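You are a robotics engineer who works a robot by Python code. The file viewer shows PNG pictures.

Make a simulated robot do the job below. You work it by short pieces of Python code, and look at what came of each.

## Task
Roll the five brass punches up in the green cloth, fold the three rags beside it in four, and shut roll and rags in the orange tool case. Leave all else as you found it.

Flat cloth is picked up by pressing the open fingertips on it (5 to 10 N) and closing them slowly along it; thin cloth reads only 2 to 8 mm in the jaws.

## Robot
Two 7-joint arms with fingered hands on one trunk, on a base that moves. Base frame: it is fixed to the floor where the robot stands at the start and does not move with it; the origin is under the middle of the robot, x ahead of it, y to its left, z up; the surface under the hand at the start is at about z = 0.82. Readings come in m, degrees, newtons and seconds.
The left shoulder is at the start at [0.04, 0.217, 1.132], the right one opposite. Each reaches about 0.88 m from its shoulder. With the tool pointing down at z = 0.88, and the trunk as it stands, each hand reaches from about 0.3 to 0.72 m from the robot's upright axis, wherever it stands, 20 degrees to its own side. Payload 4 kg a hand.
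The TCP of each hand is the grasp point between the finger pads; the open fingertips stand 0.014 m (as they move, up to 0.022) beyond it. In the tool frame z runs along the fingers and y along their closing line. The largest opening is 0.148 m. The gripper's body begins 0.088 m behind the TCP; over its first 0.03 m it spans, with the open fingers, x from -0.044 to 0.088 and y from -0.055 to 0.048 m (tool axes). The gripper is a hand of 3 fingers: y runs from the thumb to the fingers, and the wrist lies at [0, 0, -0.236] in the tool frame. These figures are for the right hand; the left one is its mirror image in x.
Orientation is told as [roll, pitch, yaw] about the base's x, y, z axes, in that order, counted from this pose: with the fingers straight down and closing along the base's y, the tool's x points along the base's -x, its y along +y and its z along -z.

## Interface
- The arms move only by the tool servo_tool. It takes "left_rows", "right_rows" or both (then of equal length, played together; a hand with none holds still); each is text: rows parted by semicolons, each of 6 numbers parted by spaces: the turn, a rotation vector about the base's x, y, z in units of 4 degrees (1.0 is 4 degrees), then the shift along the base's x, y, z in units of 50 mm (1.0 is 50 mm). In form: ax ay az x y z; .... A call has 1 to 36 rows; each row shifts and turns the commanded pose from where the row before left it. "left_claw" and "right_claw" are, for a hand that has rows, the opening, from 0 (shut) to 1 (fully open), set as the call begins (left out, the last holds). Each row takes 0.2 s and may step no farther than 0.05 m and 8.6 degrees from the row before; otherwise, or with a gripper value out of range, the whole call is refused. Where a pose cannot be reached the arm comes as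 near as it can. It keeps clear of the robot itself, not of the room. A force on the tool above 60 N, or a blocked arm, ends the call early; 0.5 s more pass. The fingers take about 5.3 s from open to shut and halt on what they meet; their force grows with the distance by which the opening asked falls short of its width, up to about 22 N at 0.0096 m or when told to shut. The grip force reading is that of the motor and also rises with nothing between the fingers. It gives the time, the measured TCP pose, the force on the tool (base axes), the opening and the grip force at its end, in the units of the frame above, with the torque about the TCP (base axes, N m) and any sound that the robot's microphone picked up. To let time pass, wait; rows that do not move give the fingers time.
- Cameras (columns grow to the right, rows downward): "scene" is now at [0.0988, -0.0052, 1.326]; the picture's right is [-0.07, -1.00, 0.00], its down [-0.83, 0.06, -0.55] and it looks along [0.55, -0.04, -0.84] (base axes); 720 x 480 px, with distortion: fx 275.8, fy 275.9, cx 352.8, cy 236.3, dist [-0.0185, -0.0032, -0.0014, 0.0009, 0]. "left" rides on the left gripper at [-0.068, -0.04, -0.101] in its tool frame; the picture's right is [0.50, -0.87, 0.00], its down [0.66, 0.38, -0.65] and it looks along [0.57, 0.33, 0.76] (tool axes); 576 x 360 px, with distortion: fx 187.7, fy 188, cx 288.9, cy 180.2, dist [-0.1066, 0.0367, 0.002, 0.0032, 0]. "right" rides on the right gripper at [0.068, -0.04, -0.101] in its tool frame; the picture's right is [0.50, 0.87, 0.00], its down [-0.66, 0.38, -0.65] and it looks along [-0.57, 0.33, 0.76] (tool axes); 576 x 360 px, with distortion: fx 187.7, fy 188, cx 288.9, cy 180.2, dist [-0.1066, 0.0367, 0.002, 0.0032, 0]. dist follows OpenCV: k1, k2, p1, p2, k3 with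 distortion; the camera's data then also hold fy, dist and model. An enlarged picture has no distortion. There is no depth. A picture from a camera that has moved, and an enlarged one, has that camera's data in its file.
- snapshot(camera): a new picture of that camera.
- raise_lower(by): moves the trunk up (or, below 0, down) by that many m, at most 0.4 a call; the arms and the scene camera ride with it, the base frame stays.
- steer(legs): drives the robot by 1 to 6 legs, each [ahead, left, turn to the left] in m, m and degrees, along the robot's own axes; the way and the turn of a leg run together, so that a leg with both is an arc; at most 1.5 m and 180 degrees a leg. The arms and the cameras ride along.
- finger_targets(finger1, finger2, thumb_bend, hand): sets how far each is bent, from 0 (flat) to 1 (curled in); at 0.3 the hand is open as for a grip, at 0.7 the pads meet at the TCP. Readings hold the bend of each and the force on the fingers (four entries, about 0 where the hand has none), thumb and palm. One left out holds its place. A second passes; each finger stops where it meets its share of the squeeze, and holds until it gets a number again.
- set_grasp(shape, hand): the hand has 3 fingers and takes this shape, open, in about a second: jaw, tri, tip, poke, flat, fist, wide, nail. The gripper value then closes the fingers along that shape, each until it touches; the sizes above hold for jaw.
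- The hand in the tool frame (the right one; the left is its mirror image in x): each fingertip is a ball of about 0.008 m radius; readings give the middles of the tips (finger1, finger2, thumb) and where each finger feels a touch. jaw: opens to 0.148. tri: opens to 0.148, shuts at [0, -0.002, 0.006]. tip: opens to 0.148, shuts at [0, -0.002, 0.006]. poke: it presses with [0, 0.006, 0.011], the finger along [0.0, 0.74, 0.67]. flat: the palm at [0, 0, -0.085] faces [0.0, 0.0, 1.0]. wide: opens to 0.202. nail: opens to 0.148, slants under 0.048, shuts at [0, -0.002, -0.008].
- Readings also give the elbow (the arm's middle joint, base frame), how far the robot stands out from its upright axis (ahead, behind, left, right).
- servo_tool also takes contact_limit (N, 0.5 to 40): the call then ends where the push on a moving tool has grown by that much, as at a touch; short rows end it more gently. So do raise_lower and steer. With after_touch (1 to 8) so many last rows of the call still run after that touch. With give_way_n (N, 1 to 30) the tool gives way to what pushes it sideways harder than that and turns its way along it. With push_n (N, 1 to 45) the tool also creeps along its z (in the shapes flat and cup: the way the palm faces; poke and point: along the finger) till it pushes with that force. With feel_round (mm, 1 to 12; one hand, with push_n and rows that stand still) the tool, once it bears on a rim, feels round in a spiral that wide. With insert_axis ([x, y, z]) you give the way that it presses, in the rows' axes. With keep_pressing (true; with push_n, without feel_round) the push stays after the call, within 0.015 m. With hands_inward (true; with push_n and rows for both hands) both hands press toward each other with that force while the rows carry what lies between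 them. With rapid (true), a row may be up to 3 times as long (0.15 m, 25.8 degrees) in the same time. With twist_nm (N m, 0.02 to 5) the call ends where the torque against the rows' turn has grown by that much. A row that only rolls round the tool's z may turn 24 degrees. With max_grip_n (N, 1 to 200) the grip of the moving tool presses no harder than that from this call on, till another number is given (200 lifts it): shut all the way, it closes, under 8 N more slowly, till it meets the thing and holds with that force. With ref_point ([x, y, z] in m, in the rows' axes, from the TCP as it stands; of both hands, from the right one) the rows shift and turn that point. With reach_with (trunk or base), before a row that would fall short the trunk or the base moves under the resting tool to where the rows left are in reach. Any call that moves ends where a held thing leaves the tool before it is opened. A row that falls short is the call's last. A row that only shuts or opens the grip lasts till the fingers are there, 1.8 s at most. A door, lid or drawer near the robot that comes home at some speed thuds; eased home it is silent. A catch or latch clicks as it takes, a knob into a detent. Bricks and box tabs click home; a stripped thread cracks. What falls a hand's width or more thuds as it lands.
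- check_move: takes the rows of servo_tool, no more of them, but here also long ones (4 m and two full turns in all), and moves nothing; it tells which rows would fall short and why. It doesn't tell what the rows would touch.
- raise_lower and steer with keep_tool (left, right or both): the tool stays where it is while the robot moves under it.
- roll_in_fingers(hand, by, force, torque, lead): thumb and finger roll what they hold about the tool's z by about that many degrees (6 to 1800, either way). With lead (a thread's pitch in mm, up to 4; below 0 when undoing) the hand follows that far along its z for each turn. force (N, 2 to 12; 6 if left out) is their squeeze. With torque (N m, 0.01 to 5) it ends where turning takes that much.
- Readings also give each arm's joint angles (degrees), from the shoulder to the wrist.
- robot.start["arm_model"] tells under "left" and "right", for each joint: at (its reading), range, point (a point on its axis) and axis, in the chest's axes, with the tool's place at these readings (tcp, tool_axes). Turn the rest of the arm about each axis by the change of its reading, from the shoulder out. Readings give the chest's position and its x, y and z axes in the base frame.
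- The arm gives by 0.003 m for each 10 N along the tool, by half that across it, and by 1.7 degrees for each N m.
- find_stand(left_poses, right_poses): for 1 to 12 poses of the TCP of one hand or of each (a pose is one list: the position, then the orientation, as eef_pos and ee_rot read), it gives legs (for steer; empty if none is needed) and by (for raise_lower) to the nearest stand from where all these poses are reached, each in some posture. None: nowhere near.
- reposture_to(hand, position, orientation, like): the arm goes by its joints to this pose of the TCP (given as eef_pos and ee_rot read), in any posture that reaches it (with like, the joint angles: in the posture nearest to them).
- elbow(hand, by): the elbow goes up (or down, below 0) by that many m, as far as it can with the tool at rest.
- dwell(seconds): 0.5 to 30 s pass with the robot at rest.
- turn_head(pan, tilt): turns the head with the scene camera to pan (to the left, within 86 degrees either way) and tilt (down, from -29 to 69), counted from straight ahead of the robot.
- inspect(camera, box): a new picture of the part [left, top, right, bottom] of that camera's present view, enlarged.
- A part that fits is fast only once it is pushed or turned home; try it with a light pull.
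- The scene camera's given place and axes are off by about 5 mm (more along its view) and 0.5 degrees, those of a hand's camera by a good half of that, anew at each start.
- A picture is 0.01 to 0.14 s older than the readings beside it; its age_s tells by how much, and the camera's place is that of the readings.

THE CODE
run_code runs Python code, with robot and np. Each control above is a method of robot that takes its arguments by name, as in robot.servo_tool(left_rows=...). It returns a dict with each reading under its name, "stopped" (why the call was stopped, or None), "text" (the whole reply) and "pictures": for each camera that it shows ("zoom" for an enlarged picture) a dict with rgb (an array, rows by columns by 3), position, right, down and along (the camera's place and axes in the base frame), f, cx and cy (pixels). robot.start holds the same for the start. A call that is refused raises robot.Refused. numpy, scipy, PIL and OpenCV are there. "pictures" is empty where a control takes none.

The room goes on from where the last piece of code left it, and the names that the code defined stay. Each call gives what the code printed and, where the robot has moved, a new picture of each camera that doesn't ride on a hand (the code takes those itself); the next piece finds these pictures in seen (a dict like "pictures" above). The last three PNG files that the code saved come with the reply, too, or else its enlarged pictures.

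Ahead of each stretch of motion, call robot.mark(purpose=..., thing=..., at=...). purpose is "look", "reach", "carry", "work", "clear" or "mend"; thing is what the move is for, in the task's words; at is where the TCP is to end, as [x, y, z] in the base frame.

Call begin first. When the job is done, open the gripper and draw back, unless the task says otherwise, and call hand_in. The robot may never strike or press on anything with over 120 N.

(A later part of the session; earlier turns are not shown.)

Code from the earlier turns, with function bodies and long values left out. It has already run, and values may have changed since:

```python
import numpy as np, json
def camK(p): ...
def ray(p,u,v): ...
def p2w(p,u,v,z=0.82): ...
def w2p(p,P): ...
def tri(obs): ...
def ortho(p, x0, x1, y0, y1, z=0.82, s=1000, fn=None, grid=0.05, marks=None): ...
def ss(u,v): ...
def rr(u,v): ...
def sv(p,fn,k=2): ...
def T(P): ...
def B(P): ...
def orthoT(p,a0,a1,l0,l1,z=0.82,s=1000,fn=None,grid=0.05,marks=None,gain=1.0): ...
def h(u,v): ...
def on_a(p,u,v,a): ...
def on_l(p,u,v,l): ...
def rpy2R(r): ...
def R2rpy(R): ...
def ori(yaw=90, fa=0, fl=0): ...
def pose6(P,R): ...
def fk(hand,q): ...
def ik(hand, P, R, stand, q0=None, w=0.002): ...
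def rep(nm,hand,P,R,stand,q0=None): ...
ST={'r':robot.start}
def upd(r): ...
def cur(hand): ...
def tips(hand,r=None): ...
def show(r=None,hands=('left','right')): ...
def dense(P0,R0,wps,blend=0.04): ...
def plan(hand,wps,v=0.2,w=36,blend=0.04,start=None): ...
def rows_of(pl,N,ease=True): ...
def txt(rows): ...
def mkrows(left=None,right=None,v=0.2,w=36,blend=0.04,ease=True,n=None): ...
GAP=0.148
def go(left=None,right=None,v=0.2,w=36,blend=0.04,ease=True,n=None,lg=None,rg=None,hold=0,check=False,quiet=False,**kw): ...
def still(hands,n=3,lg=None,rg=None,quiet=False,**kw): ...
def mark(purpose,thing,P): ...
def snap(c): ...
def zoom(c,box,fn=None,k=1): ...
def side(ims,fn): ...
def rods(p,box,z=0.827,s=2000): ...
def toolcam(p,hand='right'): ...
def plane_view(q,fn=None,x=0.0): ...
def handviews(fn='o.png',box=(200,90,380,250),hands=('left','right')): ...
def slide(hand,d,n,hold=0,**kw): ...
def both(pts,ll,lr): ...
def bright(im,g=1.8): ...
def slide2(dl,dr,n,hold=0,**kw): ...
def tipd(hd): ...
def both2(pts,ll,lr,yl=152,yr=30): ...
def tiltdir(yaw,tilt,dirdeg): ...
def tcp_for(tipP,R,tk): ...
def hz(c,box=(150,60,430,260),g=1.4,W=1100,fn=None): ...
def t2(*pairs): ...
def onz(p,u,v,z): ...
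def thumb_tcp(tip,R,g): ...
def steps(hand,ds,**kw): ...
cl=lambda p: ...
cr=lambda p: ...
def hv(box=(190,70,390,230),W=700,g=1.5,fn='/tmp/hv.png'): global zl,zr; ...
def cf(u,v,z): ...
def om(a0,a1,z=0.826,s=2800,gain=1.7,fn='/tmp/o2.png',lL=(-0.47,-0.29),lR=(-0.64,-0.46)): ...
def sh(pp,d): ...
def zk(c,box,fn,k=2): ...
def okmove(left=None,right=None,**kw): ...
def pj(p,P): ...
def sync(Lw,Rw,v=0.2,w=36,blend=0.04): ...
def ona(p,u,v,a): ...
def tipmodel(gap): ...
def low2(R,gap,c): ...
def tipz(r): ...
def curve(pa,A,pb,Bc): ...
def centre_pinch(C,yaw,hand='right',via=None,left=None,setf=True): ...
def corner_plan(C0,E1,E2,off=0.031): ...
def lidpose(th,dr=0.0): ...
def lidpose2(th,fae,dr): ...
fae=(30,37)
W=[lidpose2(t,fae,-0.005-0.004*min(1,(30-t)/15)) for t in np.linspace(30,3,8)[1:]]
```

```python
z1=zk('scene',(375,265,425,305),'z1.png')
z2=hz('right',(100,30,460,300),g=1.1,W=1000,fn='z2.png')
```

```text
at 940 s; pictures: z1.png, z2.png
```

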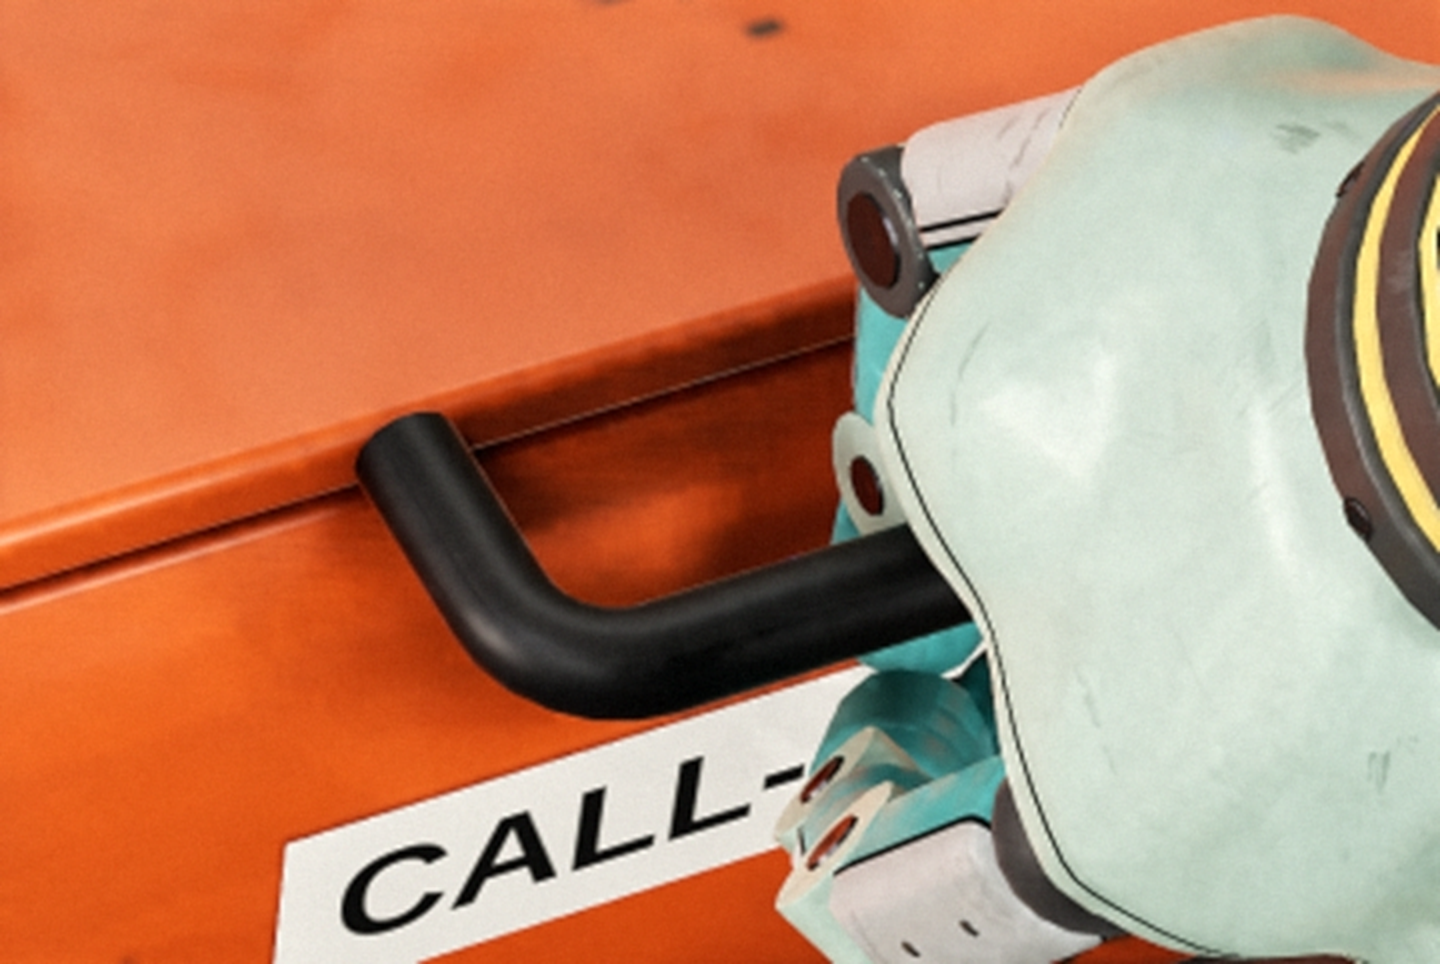

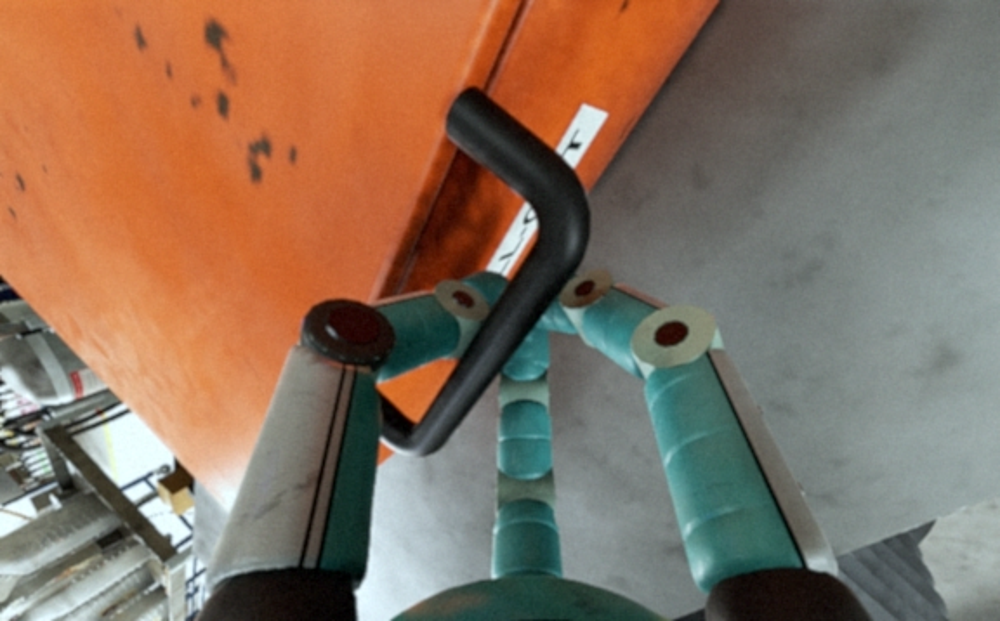

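```python
s3=sh(z1,[0,0.006,0])
curve(s3,[(700,646),(800,615),(890,587)],z2,[(560,245),(535,290),(500,338),(465,385),(435,428)])
print(cur('right')[0], t2((s3,(288,843)),(z2,(400,400))))
```

```text
(700, 646) (array([ 0.5207, -0.3956,  0.9617]), [0.0, 0.0]) [443. 416.]
(800, 615) (array([ 0.5207, -0.4076,  0.9614]), [0.0, 0.0]) [459. 394.]
(890, 587) (array([ 0.5205, -0.4184,  0.9616]), [0.0, 0.0]) [474. 373.]
[ 0.519  -0.4298  0.941 ] (array([ 0.5407, -0.3557,  0.9337]), [0.0066, 0.0066])
at 940 s; pictures: none, as the robot has not moved
```

```python
mark('clear','lid handle of the orange tool case',(0.50,-0.43,0.99))
Pn,Rn=cur('right'); zt=Rn[:,2]
r=slide('right',(-0.001,0,0.008),2,hold=3,right_claw=0.029/GAP,max_grip_n=200)
P1=cur('right')[0]-0.036*zt
r=go(right=[(P1,Rn),(np.array([0.525,-0.43,1.01]),ori(90,22,0))],v=0.08,blend=0.012)
print(r['stopped'])
z1=zk('scene',(310,285,350,315),'z1.png')
mark('work','lid of the orange tool case',(0.585,-0.43,0.98))
Rq=ori(90,6,0)
W=[(np.array([0.57,-0.43,1.008]),Rq),(np.array([0.588,-0.43,0.992]),Rq)]
if okmove(None,W,v=0.1):
    go(right=W,v=0.1,blend=0.012,quiet=True)
    r=slide('right',(0,0,-0.02),5,contact_limit=8); print(tips('right').round(4))
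    r=still('right',6,push_n=18); print(tips('right').round(4))
z3=zk('scene',(310,285,350,315),'z3.png')
```

```text
t=941.9 stopped=None base [0.055, -0.0809, 15.1] chest z 1.2827
  right P [ 0.5203 -0.4297  0.949 ] rpy [-30.4  -0.1  90. ] F [1.7 0.8 0.5] gap 0.0289 grip 0.0 jaw ff [0.0, 0.0, 0.0, 0.0, 0.0] q [83, 65, -108, 120, -154, 67, 52]
  * right joints allow a turn about the tool's z of: [150.0, -250.0]
t=943.7 stopped=None base [0.055, -0.0809, 15.1] chest z 1.2827
  right P [ 0.5249 -0.4298  1.0099] rpy [-22.   0.  90.] F [1.2 0.3 0.2] gap 0.0289 grip 0.0 jaw ff [0.1, 0.0, 0.1, 0.0, 0.0] q [94, 64, -105, 117, -135, 78, 36]
  * right joints allow a turn about the tool's z of: [170.0, -220.0]
  wall 2s rows 7
None
t=946.5 stopped=stopped in row 4 (right hand): the force on the tool changed by as much as was asked; the commanded pose now lies on the row's line, as far along as the tool got base [0.055, -0.0809, 15.1] chest z 1.2821
  right P [ 0.5891 -0.429   0.9879] rpy [-6.3 -0.1 90.1] F [0.7 0.4 1.9] gap 0.0287 grip 0.0 jaw ff [1.1, 0.9, 0.1, 0.1, 0.1] q [94, 48, -108, 86, -114, 83, 13]
  * right joints allow a turn about the tool's z of: [190.0, -180.0] | stopped in row 4 (right hand): the force on the tool changed by as much as was asked; the commanded pose now lies on the row's line, as far along as the tool got
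[[ 0.579  -0.4478  0.9804]
 [ 0.5787 -0.4105  0.9815]
 [ 0.6128 -0.4289  0.9849]]
t=947.9 stopped=None base [0.0549, -0.0809, 15.1] chest z 1.2823
  right P [ 0.5892 -0.4288  0.9874] rpy [-6.3 -0.1 89.9] F [-2.5 -0.9 18.4] gap 0.0297 grip 0.0 jaw ff [11.3, 7.3, 0.0, 0.0, 0.0] q [94, 47, -108, 85, -114, 83, 13]
  * right joints allow a turn about the tool's z of: [180.0, -190.0]
[[ 0.5782 -0.4493  0.9813]
 [ 0.5792 -0.41    0.9809]
 [ 0.613  -0.4288  0.9844]]
at 948 s; pictures: scene, z1.png, z3.png
```

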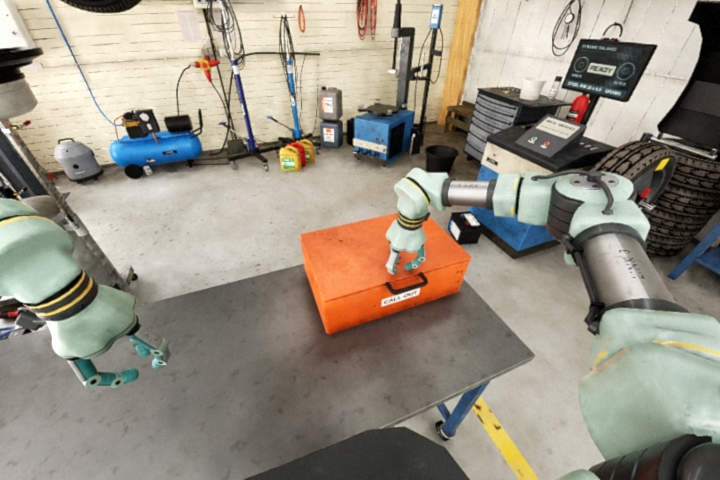

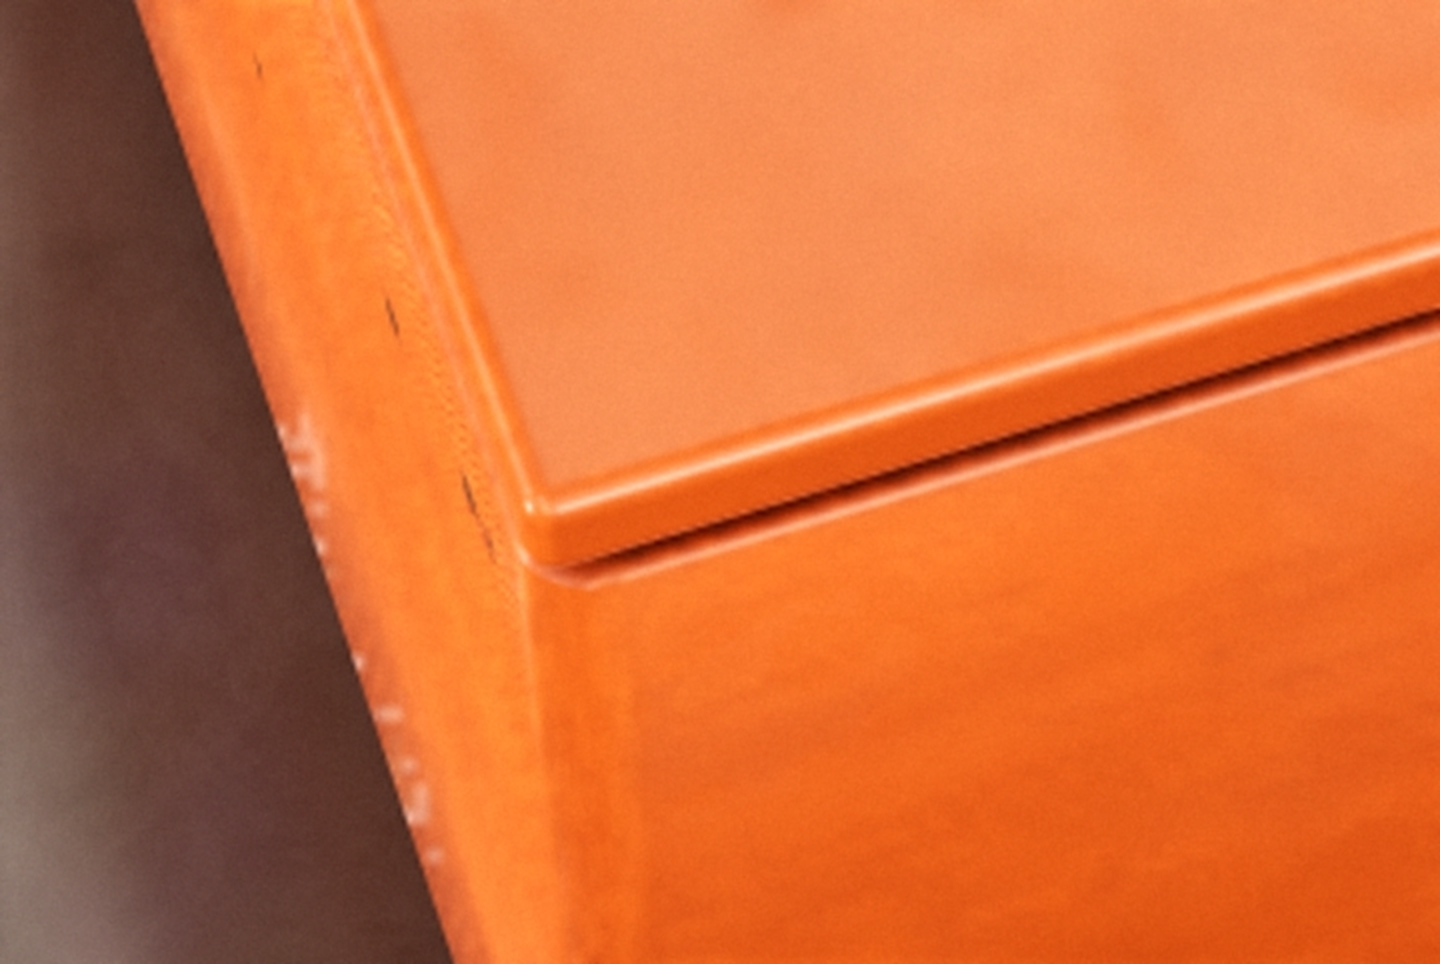

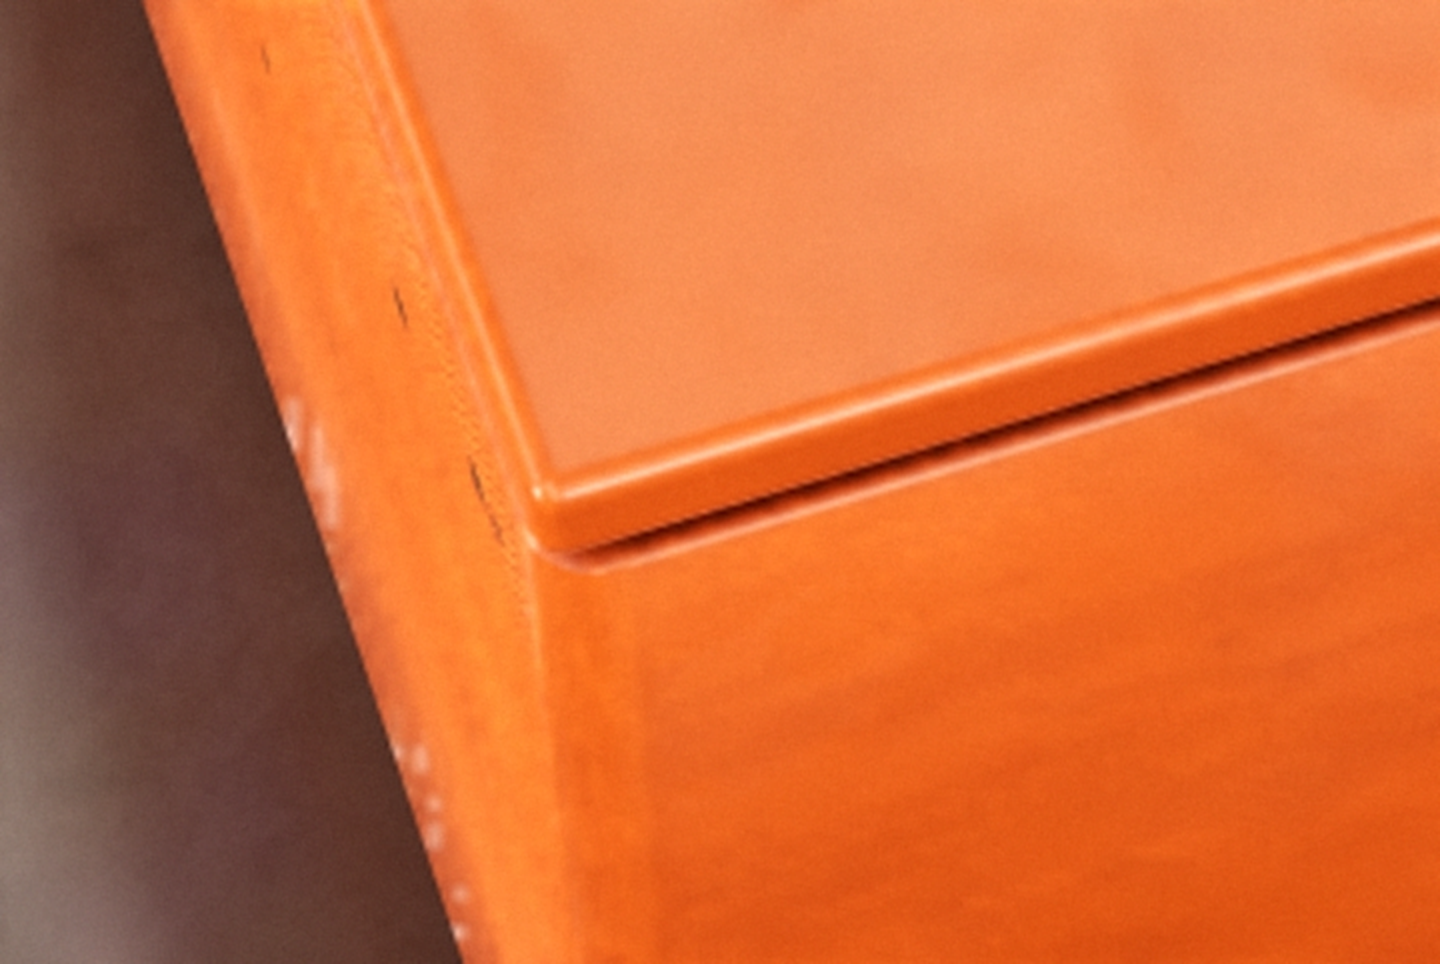

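```python
mark('clear','orange tool case',(0.44,-0.38,1.13))
R=[(np.array([0.585,-0.43,1.04]),Rq),(np.array([0.44,-0.38,1.13]),ori(90,0,0))]
L=[(cur('left')[0],cur('left')[1])]
if okmove(None,R,v=0.14):
    rows=mkrows(None,R,0.14,36,0.04,True,None)['right']
    rows=np.r_[rows,np.zeros((2,6))]
    r=upd(robot.servo_tool(right_rows=txt(rows),left_rows=txt(np.zeros_like(rows)),right_claw=1.0,left_claw=1.0)); show(r)
z1=zk('scene',(250,170,550,400),'z1.png')
s3=sh(z1,[0,0.006,0])
```

```text
t=950.5 stopped=None base [0.055, -0.0809, 15.1] chest z 1.2822
  left P [0.4417 0.1032 1.1008] rpy [ 0.8  4.9 98.9] F [ 1.  -0.7  0.4] gap 0.1468 grip 0.2 jaw ff [0.0, 0.0, 0.0, 0.0, 0.0] q [110, 49, -105, 123, -106, 94, 53]
  right P [ 0.4397 -0.3806  1.1206] rpy [ 0.   0.  90.1] F [ 0.9 -0.5 -0.7] gap 0.147 grip 0.1 jaw ff [0.0, 0.1, 0.1, 0.0, 0.0] q [113, 57, -105, 118, -111, 106, 25]
  * left joints allow a turn about the tool's z of: [220.0, -120.0] | right joints allow a turn about the tool's z of: [180.0, -200.0]
at 950 s; pictures: scene, z1.png
```

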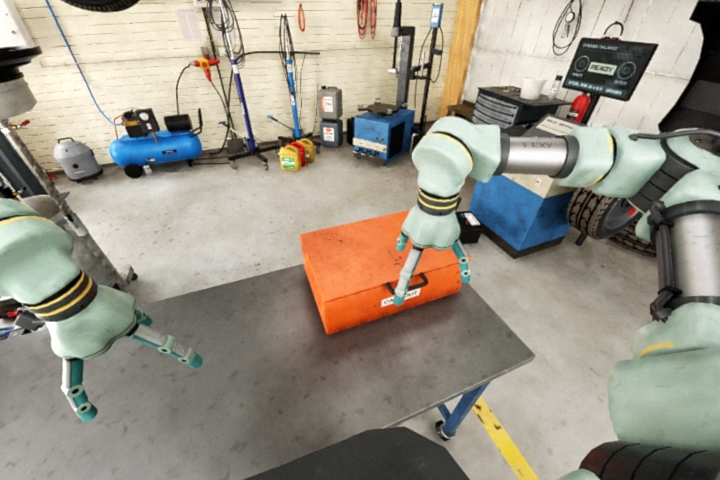

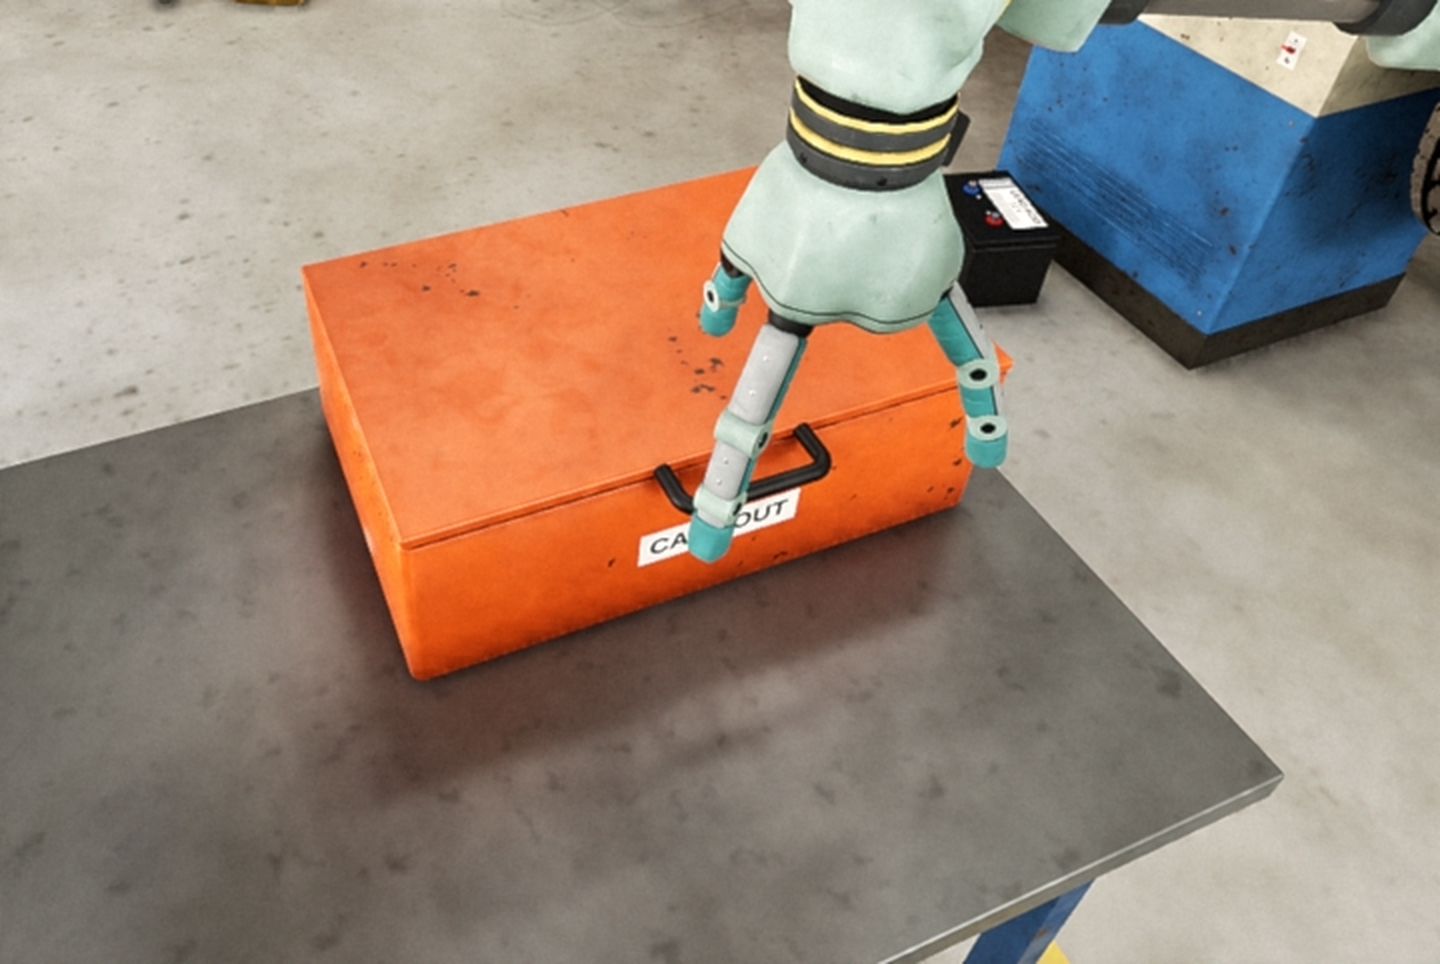

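Request:
hand_in()

```text
Handed in.
```

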